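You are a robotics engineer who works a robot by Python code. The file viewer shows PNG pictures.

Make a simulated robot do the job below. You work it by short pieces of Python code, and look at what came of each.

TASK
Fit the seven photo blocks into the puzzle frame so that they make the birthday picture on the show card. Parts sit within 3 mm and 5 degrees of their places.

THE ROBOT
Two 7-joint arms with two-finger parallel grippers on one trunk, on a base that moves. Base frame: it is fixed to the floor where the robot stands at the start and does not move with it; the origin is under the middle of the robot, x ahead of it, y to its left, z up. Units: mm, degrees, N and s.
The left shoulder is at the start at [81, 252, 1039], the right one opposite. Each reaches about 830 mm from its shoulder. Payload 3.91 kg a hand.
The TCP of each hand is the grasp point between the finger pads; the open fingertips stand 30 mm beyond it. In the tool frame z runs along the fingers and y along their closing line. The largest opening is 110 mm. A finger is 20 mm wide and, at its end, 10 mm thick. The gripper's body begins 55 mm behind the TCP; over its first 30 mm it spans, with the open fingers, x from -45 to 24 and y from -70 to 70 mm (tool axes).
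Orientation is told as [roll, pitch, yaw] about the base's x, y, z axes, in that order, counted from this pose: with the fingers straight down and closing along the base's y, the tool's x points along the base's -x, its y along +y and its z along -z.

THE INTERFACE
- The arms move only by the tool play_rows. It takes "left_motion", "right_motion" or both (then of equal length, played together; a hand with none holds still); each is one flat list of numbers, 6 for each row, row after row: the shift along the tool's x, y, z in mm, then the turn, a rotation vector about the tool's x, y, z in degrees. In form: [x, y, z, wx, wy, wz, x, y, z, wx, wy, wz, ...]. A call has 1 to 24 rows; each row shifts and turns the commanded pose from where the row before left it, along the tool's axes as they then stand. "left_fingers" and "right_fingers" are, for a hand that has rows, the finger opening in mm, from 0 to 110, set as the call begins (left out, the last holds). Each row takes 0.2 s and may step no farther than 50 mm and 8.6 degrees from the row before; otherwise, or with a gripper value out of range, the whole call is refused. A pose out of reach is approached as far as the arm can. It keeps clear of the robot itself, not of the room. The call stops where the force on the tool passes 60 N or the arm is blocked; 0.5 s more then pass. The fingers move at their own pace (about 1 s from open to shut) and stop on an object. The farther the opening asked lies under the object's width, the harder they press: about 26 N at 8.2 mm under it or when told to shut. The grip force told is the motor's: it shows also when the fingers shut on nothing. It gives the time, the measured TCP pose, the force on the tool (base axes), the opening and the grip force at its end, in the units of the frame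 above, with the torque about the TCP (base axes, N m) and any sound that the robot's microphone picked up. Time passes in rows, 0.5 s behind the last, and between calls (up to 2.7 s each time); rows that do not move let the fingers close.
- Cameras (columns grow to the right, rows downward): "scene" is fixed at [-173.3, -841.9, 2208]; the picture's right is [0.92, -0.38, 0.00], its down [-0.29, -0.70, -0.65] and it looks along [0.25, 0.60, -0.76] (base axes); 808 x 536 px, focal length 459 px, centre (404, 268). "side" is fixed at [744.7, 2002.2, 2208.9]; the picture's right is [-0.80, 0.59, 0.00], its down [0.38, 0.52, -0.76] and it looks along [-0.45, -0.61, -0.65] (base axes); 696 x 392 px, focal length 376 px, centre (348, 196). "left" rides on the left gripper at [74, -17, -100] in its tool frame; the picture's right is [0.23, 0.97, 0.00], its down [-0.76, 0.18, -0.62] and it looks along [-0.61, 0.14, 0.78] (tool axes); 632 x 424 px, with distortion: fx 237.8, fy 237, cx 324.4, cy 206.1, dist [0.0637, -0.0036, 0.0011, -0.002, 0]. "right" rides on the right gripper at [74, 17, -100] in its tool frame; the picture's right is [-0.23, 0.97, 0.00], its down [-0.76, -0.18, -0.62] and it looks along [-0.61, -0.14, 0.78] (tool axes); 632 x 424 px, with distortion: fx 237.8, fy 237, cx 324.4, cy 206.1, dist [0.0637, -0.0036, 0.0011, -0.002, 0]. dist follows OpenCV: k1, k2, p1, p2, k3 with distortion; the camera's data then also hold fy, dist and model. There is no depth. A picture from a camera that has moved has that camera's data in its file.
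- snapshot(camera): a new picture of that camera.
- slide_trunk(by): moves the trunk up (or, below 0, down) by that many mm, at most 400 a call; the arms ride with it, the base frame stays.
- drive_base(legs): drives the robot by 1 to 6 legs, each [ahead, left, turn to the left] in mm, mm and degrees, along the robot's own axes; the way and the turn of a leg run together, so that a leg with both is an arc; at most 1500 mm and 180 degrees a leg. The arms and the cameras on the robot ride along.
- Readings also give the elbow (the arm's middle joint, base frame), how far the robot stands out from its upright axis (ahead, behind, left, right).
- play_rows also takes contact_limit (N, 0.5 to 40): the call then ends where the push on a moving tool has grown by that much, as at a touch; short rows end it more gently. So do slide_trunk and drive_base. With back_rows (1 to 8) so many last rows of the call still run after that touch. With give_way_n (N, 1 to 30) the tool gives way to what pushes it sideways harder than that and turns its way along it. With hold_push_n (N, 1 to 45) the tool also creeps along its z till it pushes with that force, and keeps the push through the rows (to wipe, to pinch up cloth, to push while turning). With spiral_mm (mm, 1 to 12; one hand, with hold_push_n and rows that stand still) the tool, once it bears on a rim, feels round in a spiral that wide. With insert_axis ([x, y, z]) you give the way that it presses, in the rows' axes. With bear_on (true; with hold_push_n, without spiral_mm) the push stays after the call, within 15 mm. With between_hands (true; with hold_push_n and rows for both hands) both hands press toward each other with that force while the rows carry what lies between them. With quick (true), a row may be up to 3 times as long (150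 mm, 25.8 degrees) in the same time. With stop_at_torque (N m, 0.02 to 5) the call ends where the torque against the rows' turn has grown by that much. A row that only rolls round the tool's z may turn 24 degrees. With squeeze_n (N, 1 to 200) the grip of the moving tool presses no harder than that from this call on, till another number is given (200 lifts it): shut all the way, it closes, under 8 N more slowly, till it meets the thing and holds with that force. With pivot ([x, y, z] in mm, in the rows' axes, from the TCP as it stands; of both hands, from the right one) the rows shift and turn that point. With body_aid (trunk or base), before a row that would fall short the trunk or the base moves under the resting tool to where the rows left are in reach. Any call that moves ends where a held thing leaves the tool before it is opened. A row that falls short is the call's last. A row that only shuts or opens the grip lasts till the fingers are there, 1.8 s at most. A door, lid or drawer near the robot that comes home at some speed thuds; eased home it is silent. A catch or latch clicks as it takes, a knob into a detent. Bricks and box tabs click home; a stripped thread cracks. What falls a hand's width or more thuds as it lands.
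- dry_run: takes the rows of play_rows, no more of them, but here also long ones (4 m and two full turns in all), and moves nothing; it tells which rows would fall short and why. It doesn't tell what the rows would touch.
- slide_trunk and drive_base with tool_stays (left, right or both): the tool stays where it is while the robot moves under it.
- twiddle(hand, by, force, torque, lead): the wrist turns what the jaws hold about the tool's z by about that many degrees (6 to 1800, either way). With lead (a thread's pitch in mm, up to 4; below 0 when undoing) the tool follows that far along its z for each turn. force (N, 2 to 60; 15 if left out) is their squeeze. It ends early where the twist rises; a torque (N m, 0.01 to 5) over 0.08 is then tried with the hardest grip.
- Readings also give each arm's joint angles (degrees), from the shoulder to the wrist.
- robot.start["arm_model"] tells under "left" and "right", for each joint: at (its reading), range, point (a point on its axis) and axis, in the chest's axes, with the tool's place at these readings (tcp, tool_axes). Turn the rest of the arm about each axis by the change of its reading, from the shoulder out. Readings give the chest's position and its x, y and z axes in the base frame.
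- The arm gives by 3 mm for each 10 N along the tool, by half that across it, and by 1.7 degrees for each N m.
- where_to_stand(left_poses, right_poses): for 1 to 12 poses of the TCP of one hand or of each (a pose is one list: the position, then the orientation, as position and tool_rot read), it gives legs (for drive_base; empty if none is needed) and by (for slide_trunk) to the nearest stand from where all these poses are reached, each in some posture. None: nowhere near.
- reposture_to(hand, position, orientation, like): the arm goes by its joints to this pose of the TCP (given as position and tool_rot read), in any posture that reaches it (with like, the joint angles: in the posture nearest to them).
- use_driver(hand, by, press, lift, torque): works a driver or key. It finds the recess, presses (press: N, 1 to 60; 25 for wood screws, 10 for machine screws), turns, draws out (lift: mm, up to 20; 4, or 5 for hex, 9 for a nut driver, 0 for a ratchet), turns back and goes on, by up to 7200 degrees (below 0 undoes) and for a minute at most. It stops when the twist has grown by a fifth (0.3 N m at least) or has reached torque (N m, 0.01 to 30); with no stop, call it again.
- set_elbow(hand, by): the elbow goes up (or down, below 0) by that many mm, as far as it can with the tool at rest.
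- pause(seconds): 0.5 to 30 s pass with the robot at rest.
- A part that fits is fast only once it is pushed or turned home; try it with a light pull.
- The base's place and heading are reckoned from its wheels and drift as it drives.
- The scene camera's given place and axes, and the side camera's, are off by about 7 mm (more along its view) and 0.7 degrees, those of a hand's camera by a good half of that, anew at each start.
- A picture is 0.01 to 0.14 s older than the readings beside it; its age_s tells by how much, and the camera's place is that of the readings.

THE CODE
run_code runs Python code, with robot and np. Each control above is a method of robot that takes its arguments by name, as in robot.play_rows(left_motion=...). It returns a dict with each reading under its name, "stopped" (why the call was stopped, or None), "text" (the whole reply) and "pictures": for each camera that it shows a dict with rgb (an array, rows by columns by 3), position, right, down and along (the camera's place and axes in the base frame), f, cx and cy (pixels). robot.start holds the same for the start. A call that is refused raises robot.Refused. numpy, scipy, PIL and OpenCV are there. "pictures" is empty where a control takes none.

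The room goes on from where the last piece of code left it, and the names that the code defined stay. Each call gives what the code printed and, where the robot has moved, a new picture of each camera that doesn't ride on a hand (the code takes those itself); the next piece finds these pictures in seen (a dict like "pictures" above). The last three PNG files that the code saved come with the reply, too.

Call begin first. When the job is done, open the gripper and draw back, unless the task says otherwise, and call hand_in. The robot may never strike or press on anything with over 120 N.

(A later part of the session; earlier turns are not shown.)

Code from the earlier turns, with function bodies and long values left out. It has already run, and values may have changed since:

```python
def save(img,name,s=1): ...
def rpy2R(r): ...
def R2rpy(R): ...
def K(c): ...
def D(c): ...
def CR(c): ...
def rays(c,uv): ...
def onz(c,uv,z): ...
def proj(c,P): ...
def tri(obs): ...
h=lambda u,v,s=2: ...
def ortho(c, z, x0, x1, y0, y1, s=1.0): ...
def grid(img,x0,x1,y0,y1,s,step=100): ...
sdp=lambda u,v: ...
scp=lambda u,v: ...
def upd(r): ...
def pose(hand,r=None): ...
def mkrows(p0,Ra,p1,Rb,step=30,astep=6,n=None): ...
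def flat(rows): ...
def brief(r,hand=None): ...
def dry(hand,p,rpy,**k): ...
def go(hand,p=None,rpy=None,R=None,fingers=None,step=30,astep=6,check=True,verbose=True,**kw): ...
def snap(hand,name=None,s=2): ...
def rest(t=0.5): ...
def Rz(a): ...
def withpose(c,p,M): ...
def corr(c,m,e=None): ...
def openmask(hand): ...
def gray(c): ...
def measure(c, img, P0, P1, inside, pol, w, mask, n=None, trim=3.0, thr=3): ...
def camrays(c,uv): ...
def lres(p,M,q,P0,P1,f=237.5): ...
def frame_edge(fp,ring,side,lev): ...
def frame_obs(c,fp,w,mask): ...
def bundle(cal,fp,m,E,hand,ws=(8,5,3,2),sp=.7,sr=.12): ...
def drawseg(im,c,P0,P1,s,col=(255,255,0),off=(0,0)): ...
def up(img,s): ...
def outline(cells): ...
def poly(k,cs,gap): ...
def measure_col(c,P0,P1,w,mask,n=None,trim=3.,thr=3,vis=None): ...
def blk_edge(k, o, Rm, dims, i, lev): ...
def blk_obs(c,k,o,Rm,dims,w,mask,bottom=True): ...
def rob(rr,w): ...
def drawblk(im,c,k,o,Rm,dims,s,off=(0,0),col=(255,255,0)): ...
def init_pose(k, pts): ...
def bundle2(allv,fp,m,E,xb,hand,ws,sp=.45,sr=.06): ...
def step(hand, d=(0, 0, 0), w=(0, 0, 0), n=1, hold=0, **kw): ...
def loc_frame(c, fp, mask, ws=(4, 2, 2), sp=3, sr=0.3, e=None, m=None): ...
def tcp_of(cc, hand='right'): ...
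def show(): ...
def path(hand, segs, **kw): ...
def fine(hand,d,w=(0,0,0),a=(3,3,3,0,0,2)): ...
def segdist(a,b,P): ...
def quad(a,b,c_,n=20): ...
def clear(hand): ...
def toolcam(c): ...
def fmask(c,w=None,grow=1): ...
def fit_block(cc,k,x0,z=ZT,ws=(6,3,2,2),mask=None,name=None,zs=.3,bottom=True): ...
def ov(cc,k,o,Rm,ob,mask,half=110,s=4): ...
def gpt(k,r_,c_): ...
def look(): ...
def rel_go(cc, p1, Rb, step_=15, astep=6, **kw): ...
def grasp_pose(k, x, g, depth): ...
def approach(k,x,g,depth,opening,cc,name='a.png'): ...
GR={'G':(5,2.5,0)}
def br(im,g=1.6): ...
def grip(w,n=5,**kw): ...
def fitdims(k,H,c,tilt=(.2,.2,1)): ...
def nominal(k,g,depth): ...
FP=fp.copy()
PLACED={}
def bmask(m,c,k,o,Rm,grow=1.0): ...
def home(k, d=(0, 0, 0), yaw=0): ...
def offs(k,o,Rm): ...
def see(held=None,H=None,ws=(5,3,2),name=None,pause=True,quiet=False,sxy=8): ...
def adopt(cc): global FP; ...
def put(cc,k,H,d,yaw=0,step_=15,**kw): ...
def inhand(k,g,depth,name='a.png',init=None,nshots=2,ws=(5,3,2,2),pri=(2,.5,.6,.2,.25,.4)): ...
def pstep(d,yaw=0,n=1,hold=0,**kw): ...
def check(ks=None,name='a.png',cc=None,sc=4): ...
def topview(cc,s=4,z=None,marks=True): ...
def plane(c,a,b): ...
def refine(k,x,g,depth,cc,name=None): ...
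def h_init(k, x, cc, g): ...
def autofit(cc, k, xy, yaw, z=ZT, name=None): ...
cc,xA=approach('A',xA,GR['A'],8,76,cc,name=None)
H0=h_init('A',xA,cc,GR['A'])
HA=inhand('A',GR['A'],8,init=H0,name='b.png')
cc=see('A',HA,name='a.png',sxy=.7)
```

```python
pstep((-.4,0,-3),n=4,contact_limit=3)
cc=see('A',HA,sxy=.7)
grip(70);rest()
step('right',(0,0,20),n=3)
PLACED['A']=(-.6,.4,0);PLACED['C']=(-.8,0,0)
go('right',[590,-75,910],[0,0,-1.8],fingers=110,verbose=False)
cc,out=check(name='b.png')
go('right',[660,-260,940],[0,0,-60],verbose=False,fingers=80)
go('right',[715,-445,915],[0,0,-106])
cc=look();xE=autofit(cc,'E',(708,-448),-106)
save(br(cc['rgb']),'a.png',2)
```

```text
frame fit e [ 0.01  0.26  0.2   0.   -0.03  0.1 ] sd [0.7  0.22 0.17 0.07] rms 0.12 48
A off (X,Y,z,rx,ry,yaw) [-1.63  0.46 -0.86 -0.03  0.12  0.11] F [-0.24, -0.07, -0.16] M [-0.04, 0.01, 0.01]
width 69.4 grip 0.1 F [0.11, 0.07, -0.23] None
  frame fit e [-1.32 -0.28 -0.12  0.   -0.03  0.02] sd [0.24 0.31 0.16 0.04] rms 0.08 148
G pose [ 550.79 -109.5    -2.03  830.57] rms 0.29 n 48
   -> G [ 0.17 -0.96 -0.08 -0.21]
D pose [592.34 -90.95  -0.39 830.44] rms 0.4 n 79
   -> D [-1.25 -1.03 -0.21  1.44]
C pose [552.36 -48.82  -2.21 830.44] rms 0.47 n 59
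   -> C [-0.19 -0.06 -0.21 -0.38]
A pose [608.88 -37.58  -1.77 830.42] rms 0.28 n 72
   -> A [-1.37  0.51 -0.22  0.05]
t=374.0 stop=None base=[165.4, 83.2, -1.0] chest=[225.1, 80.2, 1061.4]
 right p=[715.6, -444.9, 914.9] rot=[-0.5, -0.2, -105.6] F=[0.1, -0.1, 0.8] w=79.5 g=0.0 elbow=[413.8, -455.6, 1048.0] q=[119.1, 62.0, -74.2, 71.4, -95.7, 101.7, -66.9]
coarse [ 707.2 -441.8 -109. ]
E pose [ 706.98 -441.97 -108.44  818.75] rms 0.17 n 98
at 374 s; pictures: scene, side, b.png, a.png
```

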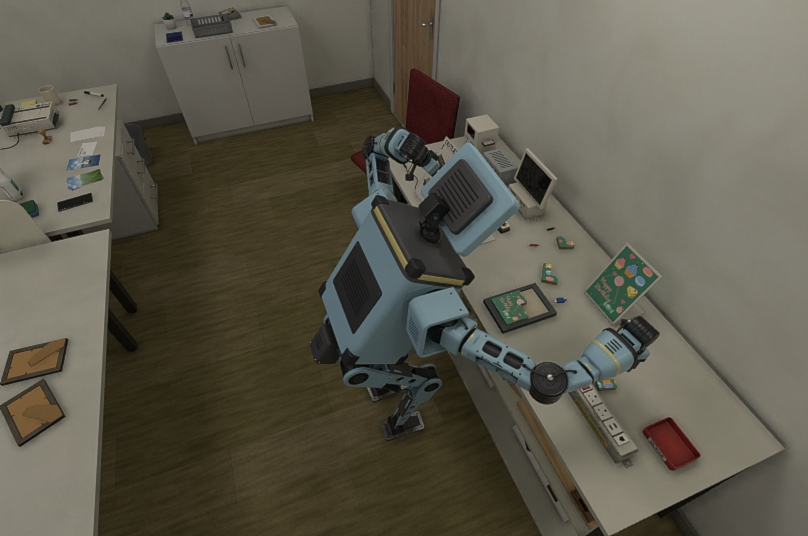

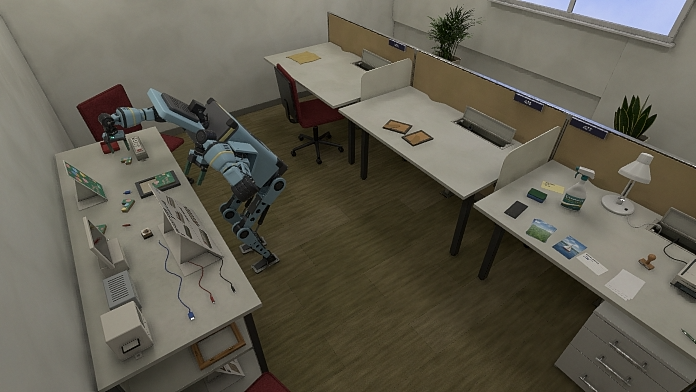

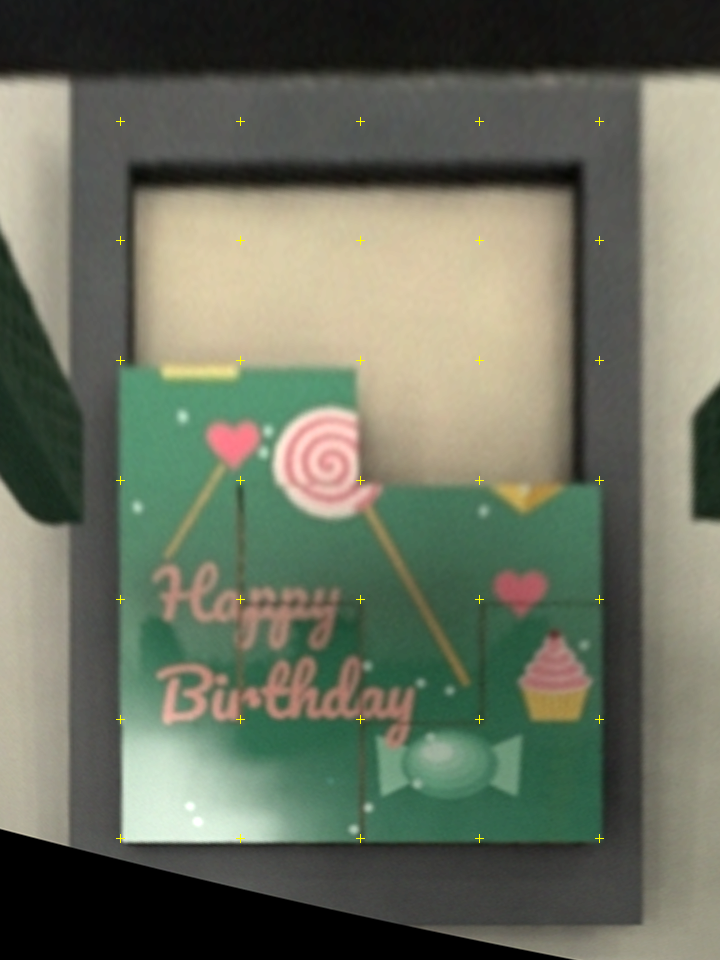

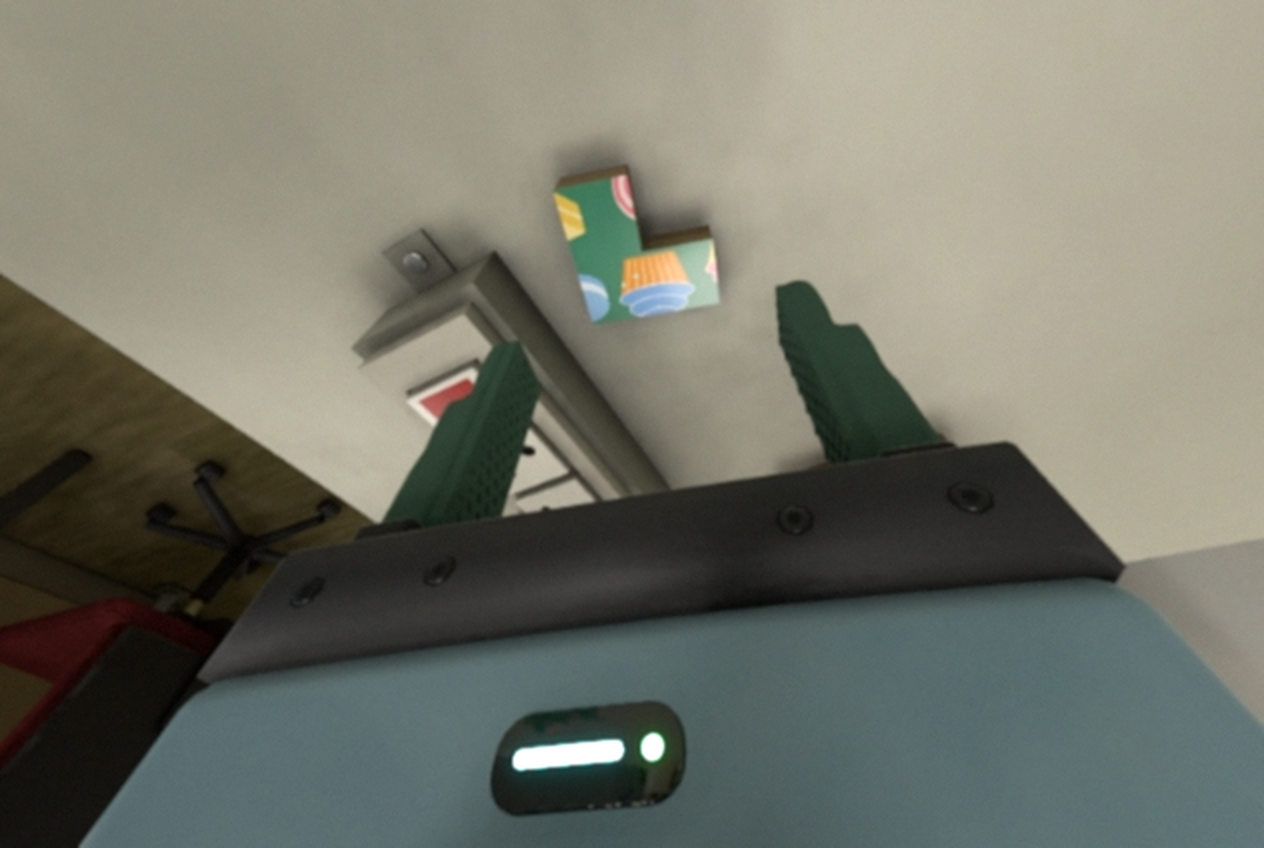

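```python
PLACED['A']=(-1.4,.5,0)
print(onz(cc,[h(495,252),h(668,487)],801.3))
for z in (835,845,855): print(z,onz(cc,[h(476,285),h(470,305)],z))
GR['E']=(1,1.5,0)
p,Rg=grasp_pose('E',xE,GR['E'],8);print(p)
for z,t in((30,10),(0,17),(-30,22)):
    print([np.round(p+Rg@[sx*11,sg*(35+t),z]) for sx in(1,-1) for sg in(-1,)])
```

```text
[[ 650.16750517 -412.53895482  801.3       ]
 [ 644.78447757 -592.65446579  801.3       ]]
835 [[ 650.49913789 -413.6513521   835.        ]
 [ 642.14780642 -419.16858087  835.        ]]
845 [[ 656.17172755 -411.61022543  845.        ]
 [ 648.27544251 -416.82683205  845.        ]]
855 [[ 661.84431721 -409.56909877  855.        ]
 [ 654.4030786  -414.48508323  855.        ]]
[ 708.55825466 -453.00003712  840.14840766]
[array([ 669., -428.,  810.]), array([ 662., -449.,  810.])]
[array([ 663., -426.,  840.]), array([ 656., -447.,  840.])]
[array([ 658., -425.,  870.]), array([ 651., -445.,  870.])]
at 374 s; pictures: none, as the robot has not moved
```

```python
grip(68,n=3)
cc,xE=approach('E',xE,GR['E'],8,68,cc,name='a.png')
```

```text
width 67.8 grip 0.0 F [-0.24, 0.19, 0.04] None
E pose [ 707.13 -443.25 -108.34  817.55] rms 0.23 n 97
E pose [ 707.19 -443.17 -108.38  818.53] rms 0.23 n 94
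error in tool axes [-0.35 -0.12  0.73] [-0.03 -0.34 -0.25]
t=380.8 stop=None base=[165.4, 83.2, -1.0] chest=[225.0, 80.2, 1061.7]
 right p=[708.4, -453.5, 839.3] rot=[0.0, 0.4, -108.6] F=[0.7, 0.5, -0.8] w=67.8 g=0.1 elbow=[400.1, -461.9, 1028.0] q=[112.2, 64.4, -77.6, 73.0, -94.9, 91.0, -64.4]
at 381 s; pictures: scene, side, a.png
```

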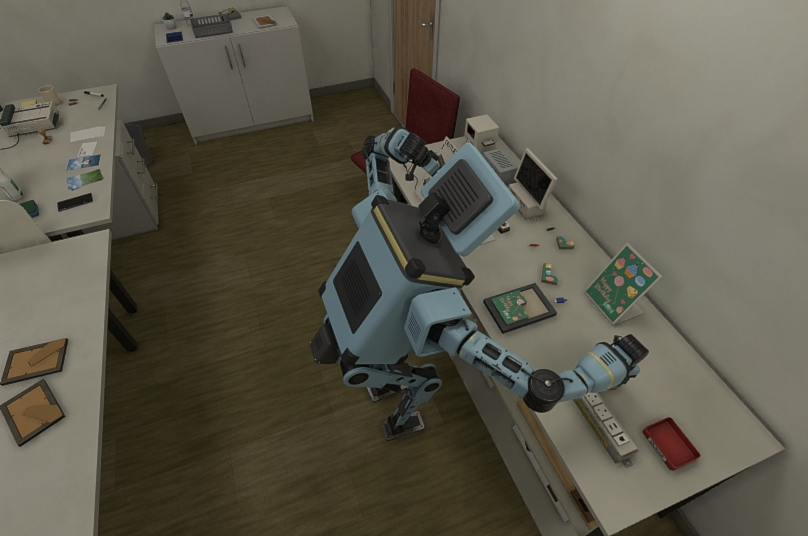

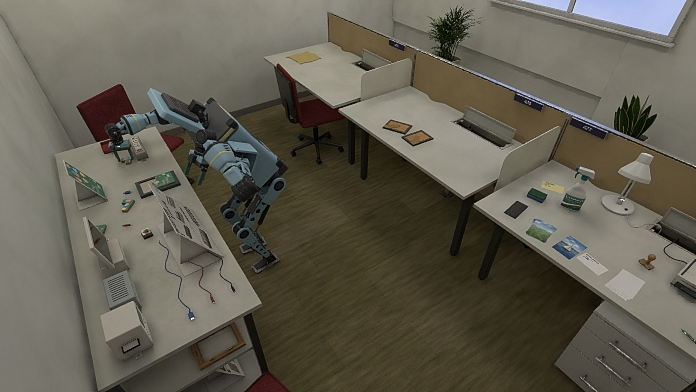

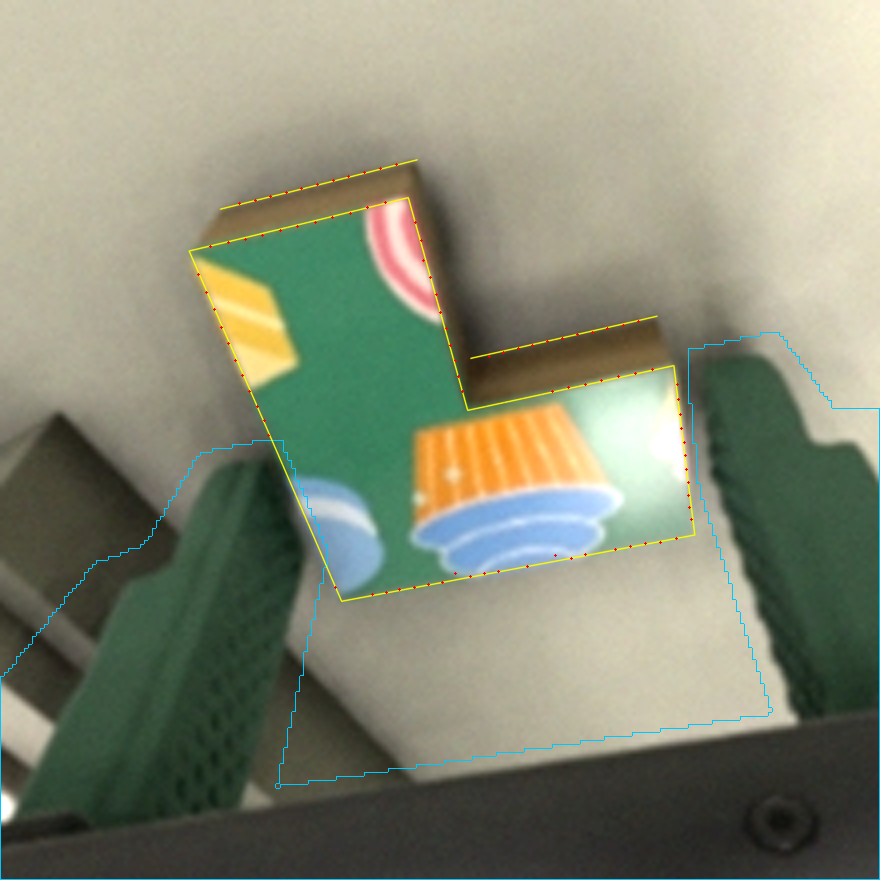

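```python
H0=h_init('E',xE,cc,GR['E'])
grip(48)
step('right',(3,0,10),n=3);step('right',(15,10,75),n=6)
HE=inhand('E',GR['E'],8,init=H0,name='b.png')
go('right',[680,-260,935],[0,0,-60],verbose=False)
go('right',[620,-75,915],[0,0,-1.8])
cc=see('E',HE,ws=(9,6,3,2));FP[:2]-=.6*cc['e'][:2]
put(cc:=see('E',HE,pause=False),'E',HE,(3,-3,26))
cc=see('E',HE,sxy=.7,name='a.png')
```

```text
grip depth 7.27
width 58.4 grip 26.2 F [-0.01, -0.07, 0.1] None
in hand off [-0.17  0.    0.28  0.03  0.03 -0.2 ] sd [0.15 0.15 0.31 0.19 0.22 0.21] rms 0.27 82
t=390.1 stop=None base=[165.4, 83.2, -1.0] chest=[226.1, 80.2, 1051.7]
 right p=[621.9, -75.6, 916.2] rot=[0.1, -0.3, -1.7] F=[0.5, 0.9, 0.1] w=58.4 g=26.3 elbow=[514.4, -359.7, 1050.4] q=[124.2, 38.4, -79.5, 114.1, -85.2, 99.7, -103.2]
  frame fit e [ 1.57 -0.23 -0.09 -0.   -0.01 -0.02] sd [0.47 0.33 0.17 0.09] rms 0.07 94
E off (X,Y,z,rx,ry,yaw) [-37.7   -0.01  63.04   0.06  -0.56   0.18] F [-0.19, 0.04, -0.64] M [-0.03, 0.02, 0.01]
  frame fit e [ 0.62 -0.09 -0.08 -0.   -0.01 -0.03] sd [0.47 0.33 0.17 0.09] rms 0.07 94
E off (X,Y,z,rx,ry,yaw) [-37.72  -0.02  63.05   0.06  -0.56   0.17] F [-0.19, 0.04, -0.64] M [-0.03, 0.02, 0.01]
  frame fit e [ 0.2   0.62 -0.03  0.03 -0.02 -0.1 ] sd [0.32 0.26 0.12 0.08] rms 0.12 102
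E off (X,Y,z,rx,ry,yaw) [ 2.25 -3.32 26.   -0.24 -0.01  0.11] F [-0.24, -0.16, -0.63] M [0.01, -0.01, 0.03]
at 392 s; pictures: scene, side, b.png, a.png
```

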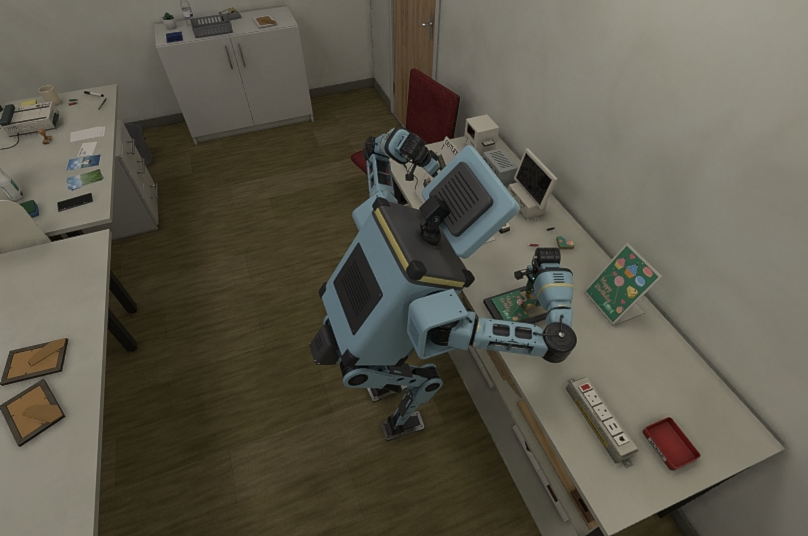

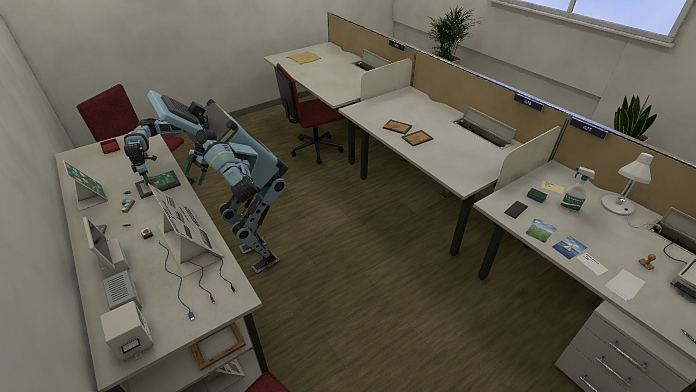

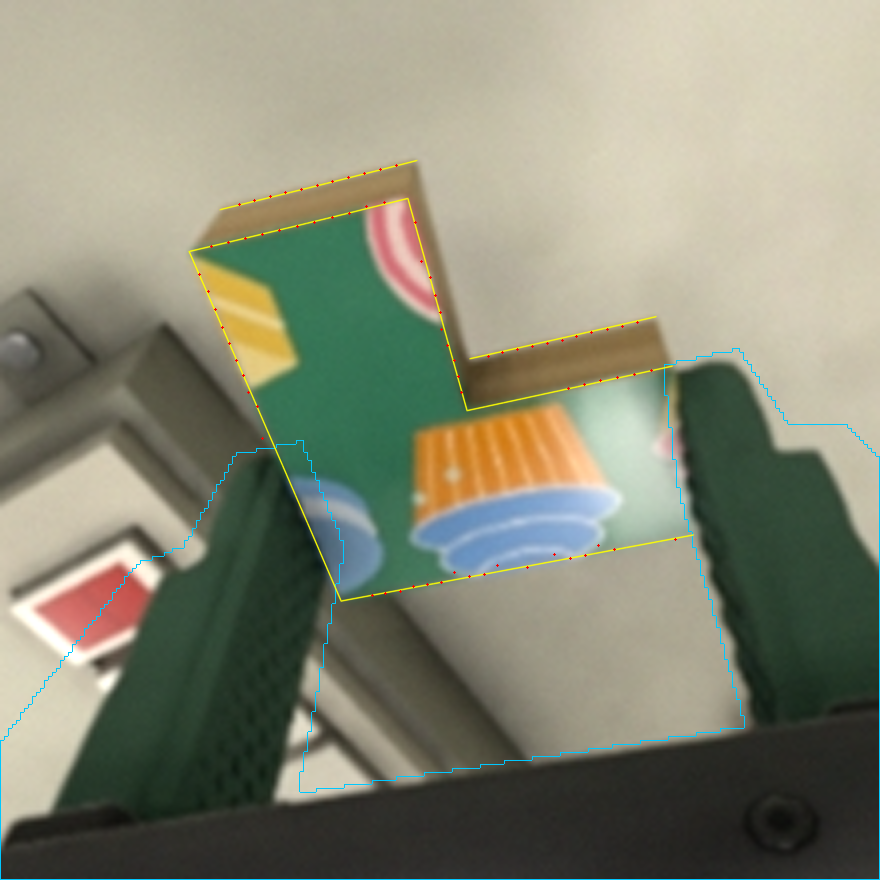

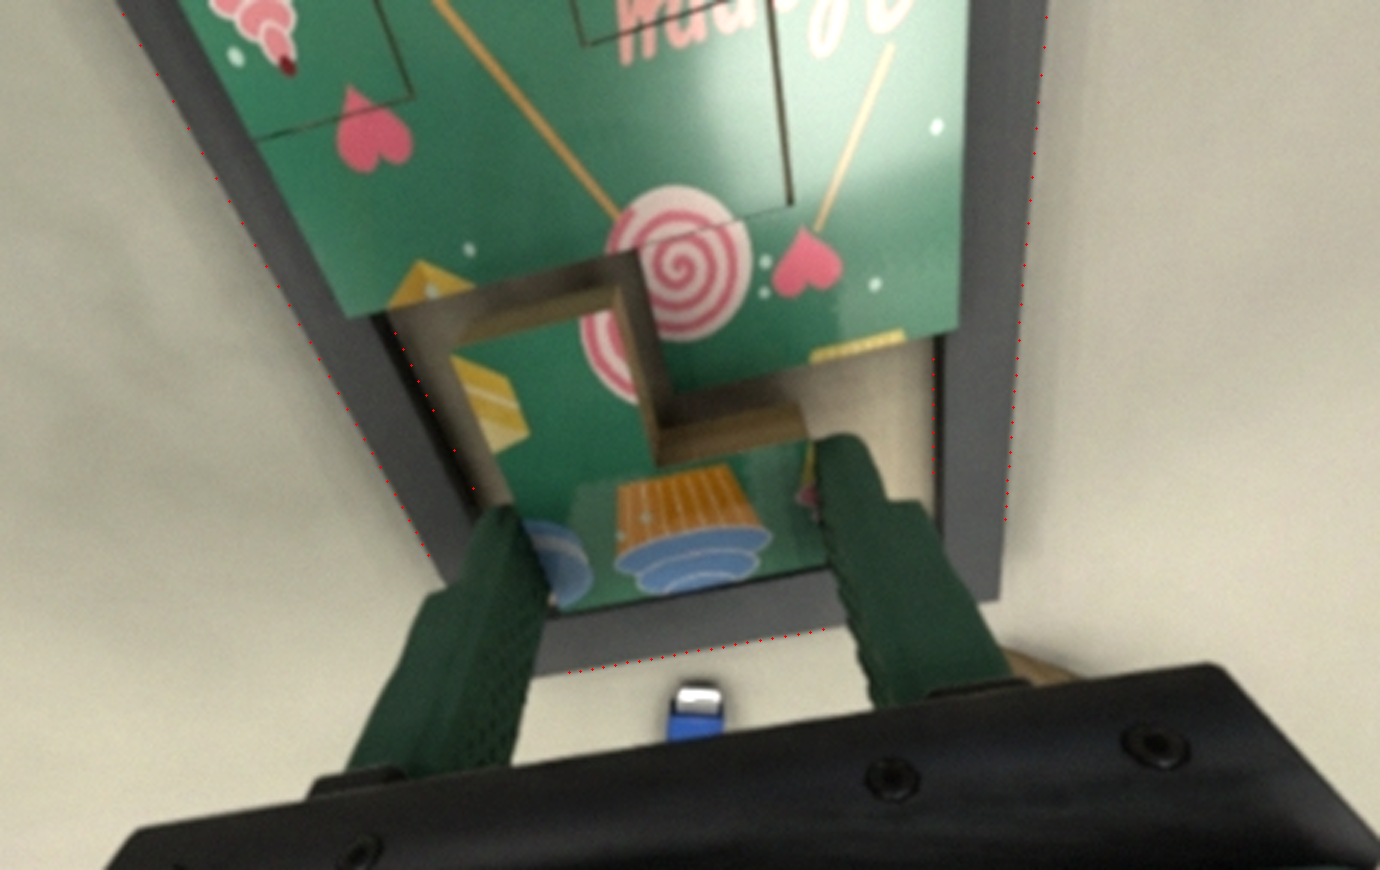

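```python
put(cc,'E',HE,(2.5,-3,2),step_=2.5,contact_limit=2.5)
cc=see('E',HE,sxy=.7)
pstep((-.9-cc['off'][0],0.4-cc['off'][1],0),n=4,contact_limit=3)
cc=see('E',HE,name='a.png',sxy=.7)
```

```text
frame fit e [-0.54  0.02 -0.5   0.    0.01 -0.07] sd [0.27 0.24 0.1  0.08] rms 0.11 114
E off (X,Y,z,rx,ry,yaw) [ 2.19 -3.11  1.52 -0.23 -0.    0.1 ] F [-0.08, 0.3, -0.46] M [0.01, 0.0, -0.03]
  frame fit e [-0.43 -0.12 -1.51  0.02  0.   -0.09] sd [0.28 0.24 0.11 0.08] rms 0.18 96
E off (X,Y,z,rx,ry,yaw) [-0.76  0.2   2.46 -0.21  0.03  0.09] F [0.3, -0.25, -0.48] M [0.02, -0.04, -0.01]
at 397 s; pictures: scene, side, a.png
```

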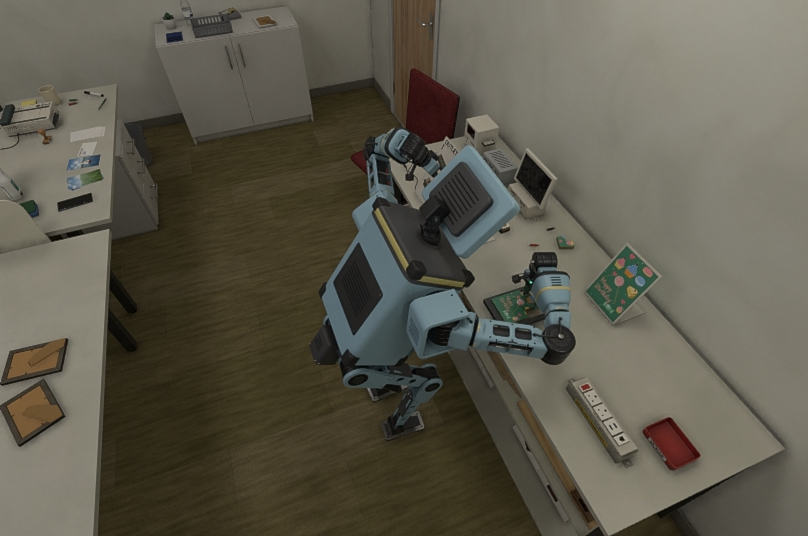

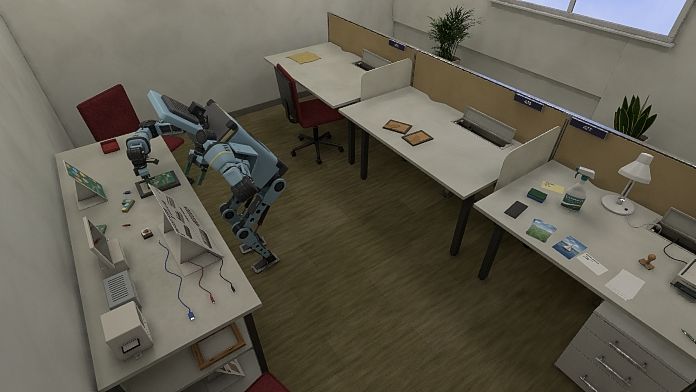

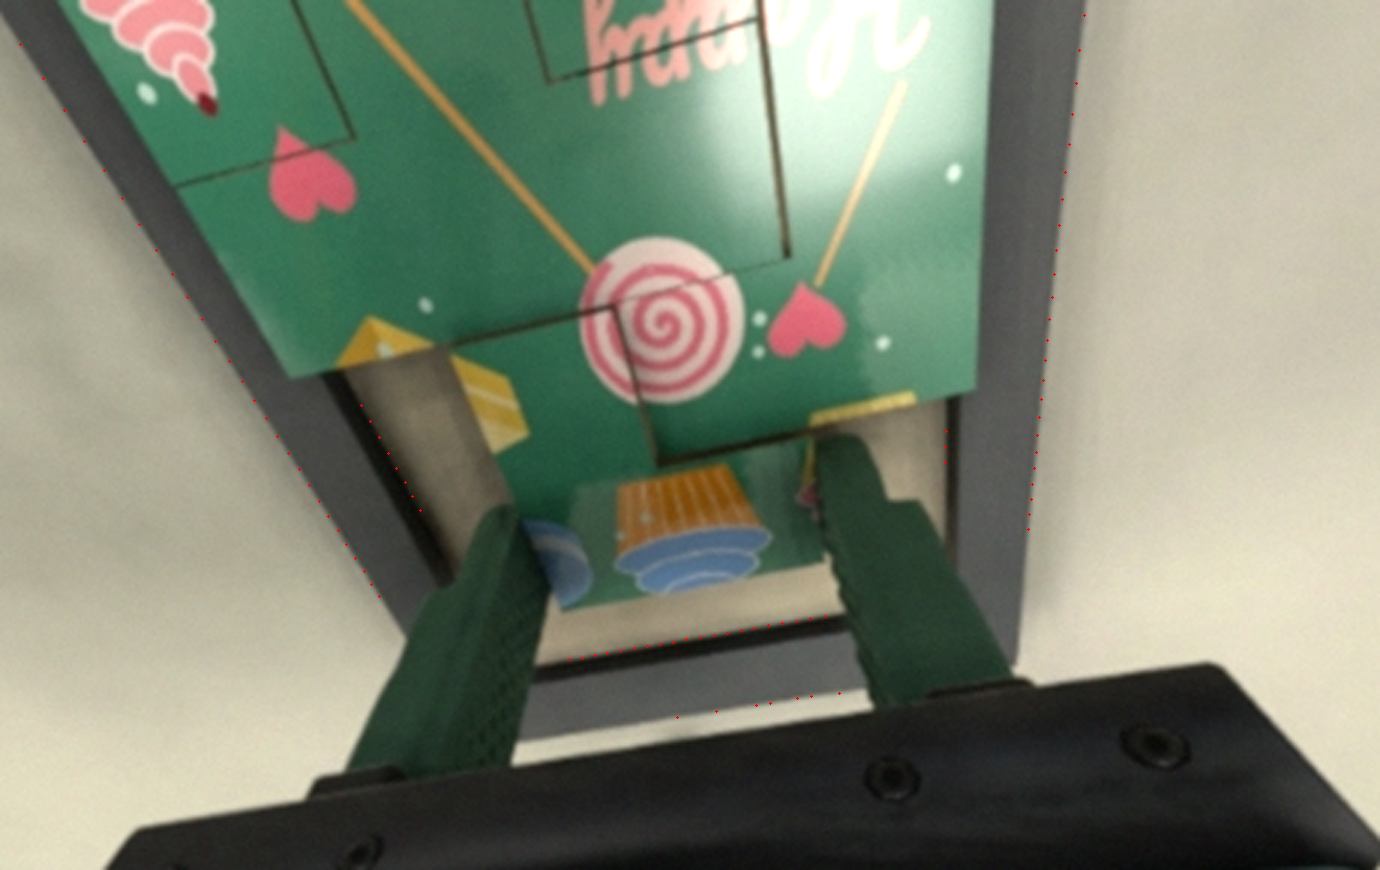

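```python
pstep((0,0,-3.5),n=4,contact_limit=3)
cc=see('E',HE,sxy=.7)
grip(70);rest()
step('right',(0,0,20),n=3)
PLACED['E']=(-.8,.2,0)
go('right',[600,-75,910],[0,0,-1.8],fingers=110,verbose=False)
cc,out=check(['E','A'],name='b.png')
go('right',[700,-40,920],[0,0,-65],verbose=False,fingers=80)
go('right',[795,5,900],[0,0,-125]);clear('right')
cc=look();xB=autofit(cc,'B',(800,15),-127,name='a.png')
```

```text
frame fit e [-0.2   0.03  0.44 -0.   -0.04 -0.08] sd [0.28 0.24 0.1  0.08] rms 0.16 91
E off (X,Y,z,rx,ry,yaw) [-0.67  0.32 -0.62 -0.18  0.04  0.09] F [0.4, -0.48, 1.94] M [0.07, -0.02, 0.0]
width 69.3 grip 0.2 F [0.03, -0.16, 0.39] None
  frame fit e [-0.96 -0.4  -0.18 -0.   -0.01  0.06] sd [0.39 0.31 0.15 0.04] rms 0.07 140
E pose [649.53 -81.27  -1.95 830.4 ] rms 0.35 n 71
   -> E [-0.76  0.39 -0.25 -0.13]
A pose [608.72 -37.43  -1.53 830.58] rms 0.38 n 81
   -> A [-0.59  0.55 -0.06  0.3 ]
t=408.1 stop=None base=[165.4, 83.2, -1.0] chest=[225.6, 80.2, 1053.4]
 right p=[795.1, 3.9, 899.7] rot=[0.1, 0.0, -125.0] F=[0.0, 0.1, 0.0] w=79.6 g=0.0 elbow=[568.7, -204.6, 1054.3] q=[125.2, 9.9, -83.9, 59.6, -91.8, 96.3, -6.4]
 axis distances (upper, fore, hand): {'outlet': [496, 307, 306], 'monitor': [653, 358, 341], 'show': [388, 216, 149]}
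coarse [ 804.2   15.8 -128. ]
B pose [ 804.35   16.07 -128.23  818.76] rms 0.23 n 87
at 409 s; pictures: scene, side, b.png, a.png
```

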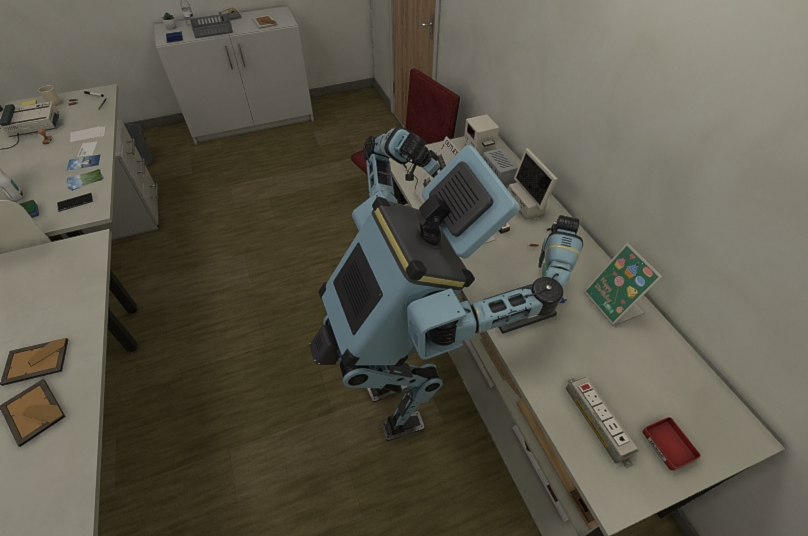

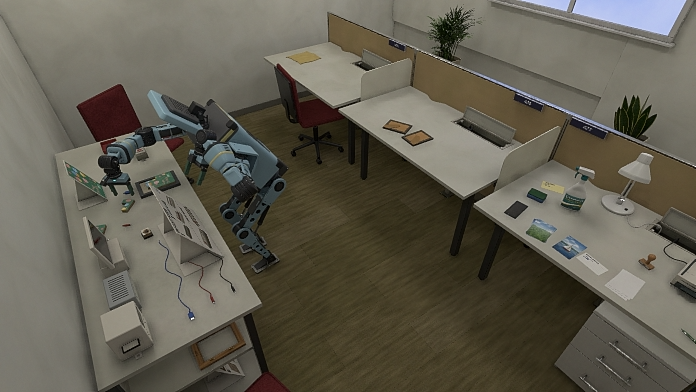

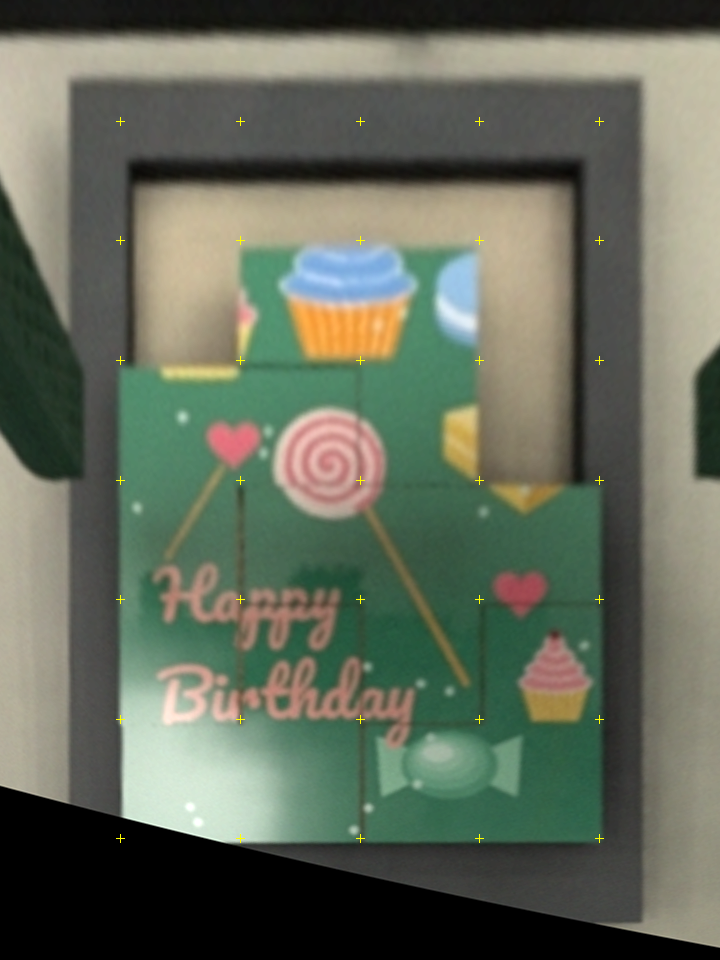

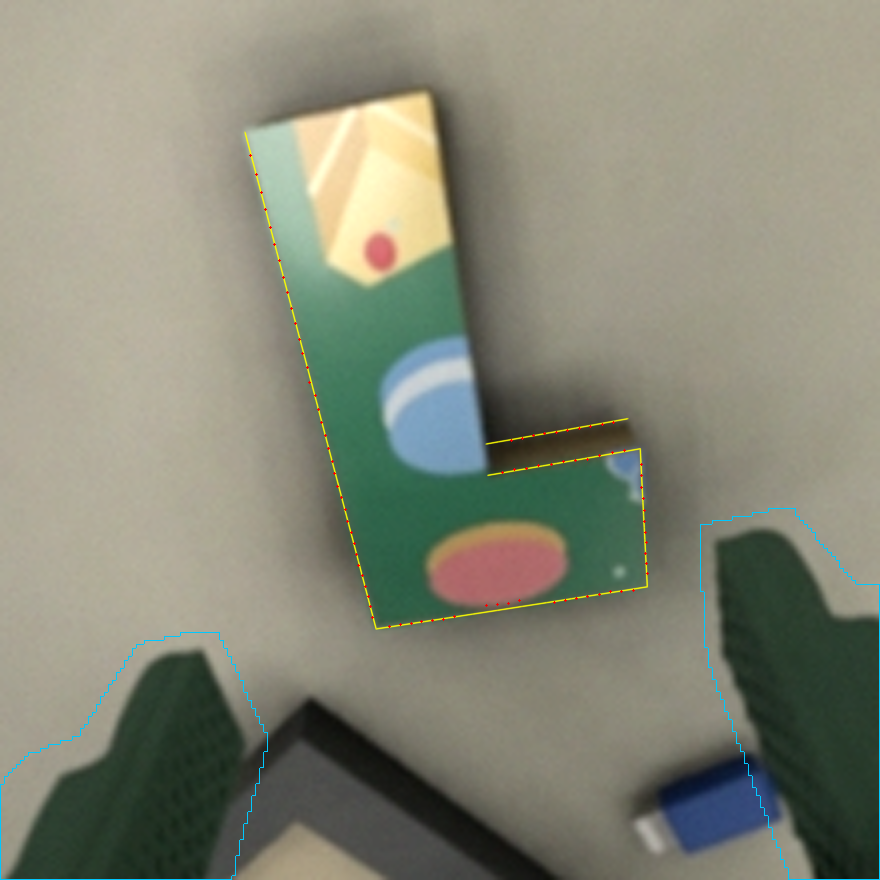

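```python
PLACED['E']=(-1.2,.35,0)
GR['B']=(0,2.5,0)
cc,xB=approach('B',xB,GR['B'],8,72,cc,name=None)
H0=h_init('B',xB,cc,GR['B'])
grip(48)
step('right',(0,0,10),n=3);step('right',(-5,0,70),n=6)
HB=inhand('B',GR['B'],8,init=H0,name='b.png')
go('right',[720,-50,925],[0,0,-65],verbose=False)
go('right',[660,-100,915],[0,0,-1.8])
cc=see('B',HB,ws=(7,5,3,2))
put(cc,'B',HB,(2.5,-2.5,26))
cc=see('B',HB,sxy=.7,name='a.png')
```

```text
B pose [ 803.29   16.01 -128.36  818.14] rms 0.24 n 86
B pose [ 803.87   16.49 -128.48  817.38] rms 0.19 n 99
error in tool axes [ 0.38 -0.57 -0.29] [-0.07 -0.11  0.14]
t=413.4 stop=None base=[165.4, 83.2, -1.0] chest=[225.5, 80.1, 1053.4]
 right p=[796.1, -5.5, 838.0] rot=[-0.2, 0.1, -128.3] F=[0.4, 0.2, 0.3] w=72.7 g=0.0 elbow=[570.2, -215.9, 1022.3] q=[119.9, 11.7, -85.9, 61.0, -94.5, 91.2, -3.6]
grip depth 8.29
width 58.7 grip 26.2 F [0.11, -0.07, -0.1] None
in hand off [-0.38 -0.06  0.48 -0.03  0.2   0.05] sd [0.23 0.11 0.32 0.19 0.21 0.15] rms 0.22 92
t=423.1 stop=None base=[165.4, 83.2, -1.0] chest=[226.8, 81.4, 1049.7]
 right p=[660.0, -100.3, 913.7] rot=[-0.2, 0.5, -2.1] F=[-0.5, 1.3, -0.7] w=58.7 g=26.3 elbow=[512.8, -365.7, 1044.1] q=[123.8, 39.2, -79.2, 106.1, -86.4, 100.8, -111.8]
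  frame fit e [-0.   -0.06 -0.5  -0.   -0.    0.  ] sd [8.   0.42 0.28 0.11] rms 0.1 53
B off (X,Y,z,rx,ry,yaw) [-28.74   6.67  62.16  -0.16   0.6   -0.36] F [-0.51, 0.06, -0.42] M [-0.03, 0.01, 0.02]
  frame fit e [-0.55 -1.04 -0.14 -0.04  0.01 -0.08] sd [0.37 0.27 0.22 0.13] rms 0.15 61
B off (X,Y,z,rx,ry,yaw) [ 2.45 -2.65 26.24  0.01 -0.28  0.18] F [-0.52, -0.3, -0.16] M [0.04, 0.01, 0.0]
at 425 s; pictures: scene, side, b.png, a.png
```

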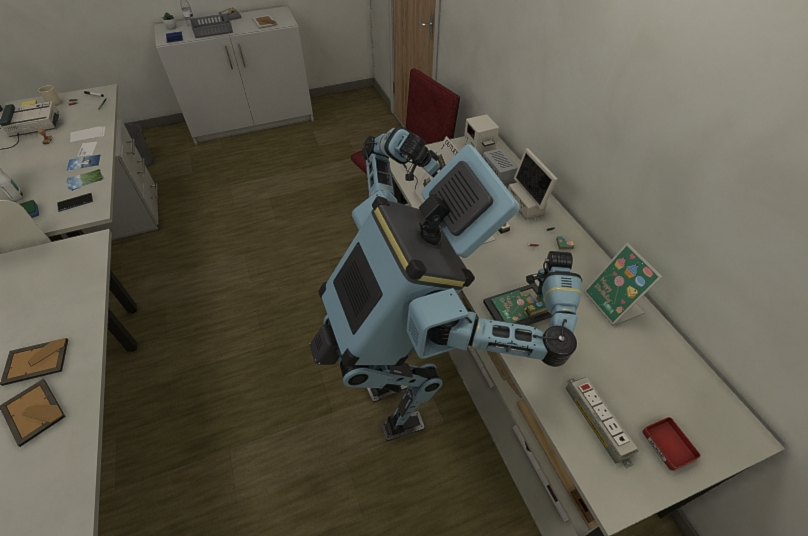

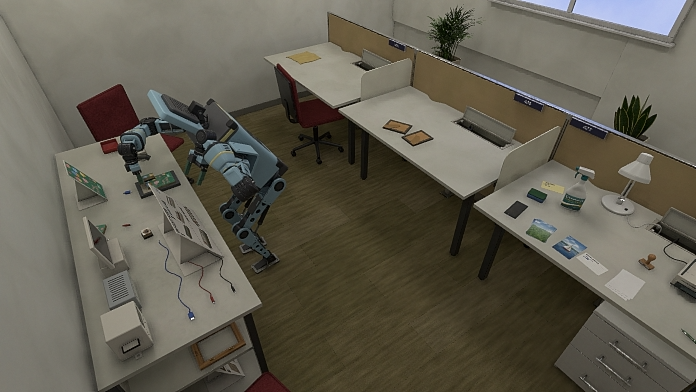

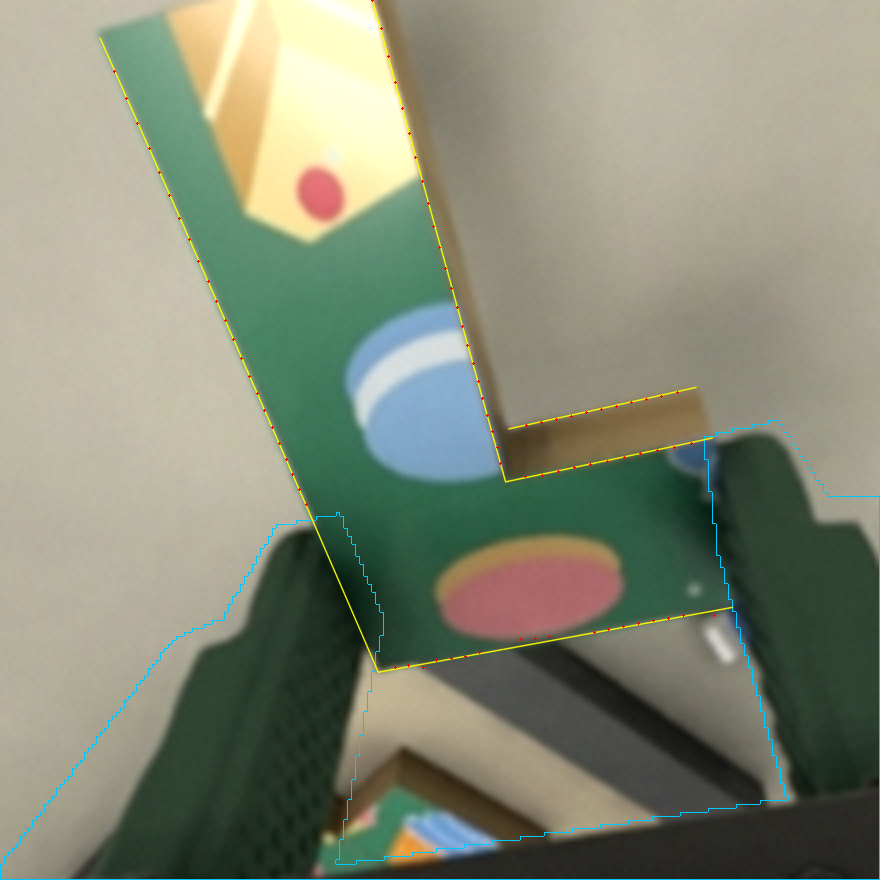

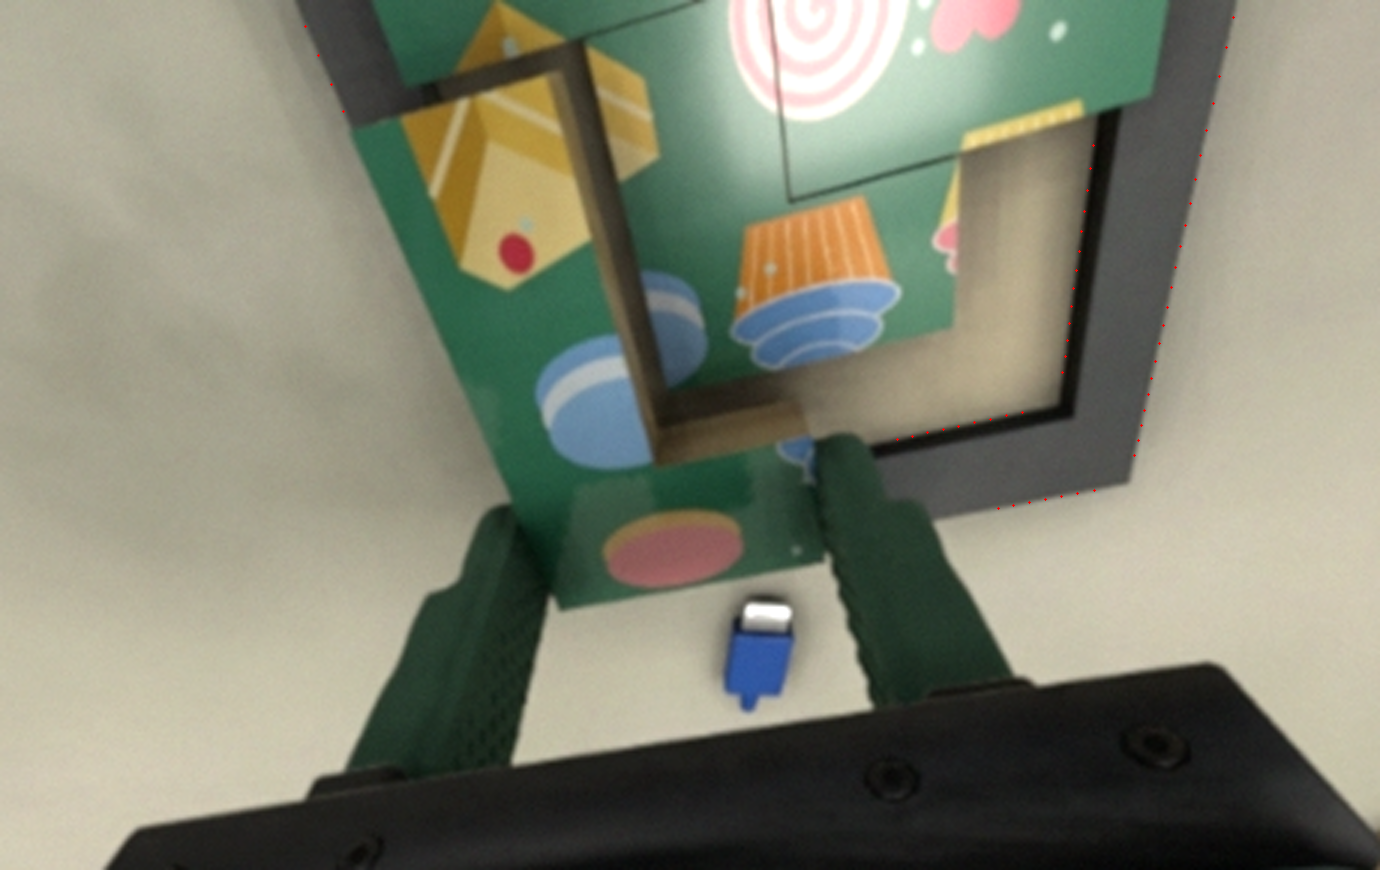

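```python
put(cc,'B',HB,(2.5,-2.5,11.5),step_=2.5,contact_limit=2.5)
cc=see('B',HB,sxy=.7)
pstep((-.7-cc['off'][0],0.4-cc['off'][1],0),n=4,contact_limit=3)
cc=see('B',HB,name='a.png',sxy=.7)
```

```text
frame fit e [-0.57  0.38 -0.85  0.01  0.02  0.02] sd [0.31 0.25 0.13 0.11] rms 0.12 72
B off (X,Y,z,rx,ry,yaw) [ 1.36 -2.61 11.52  0.07 -0.4   0.11] F [-0.31, -0.12, -0.82] M [-0.01, -0.01, 0.05]
  frame fit e [-0.94 -0.15 -0.36 -0.01  0.01 -0.03] sd [0.3  0.25 0.12 0.1 ] rms 0.12 75
B off (X,Y,z,rx,ry,yaw) [-0.46  0.66 11.36  0.16  0.15  0.15] F [0.32, -0.4, -0.28] M [0.0, 0.0, 0.0]
at 429 s; pictures: scene, side, a.png
```

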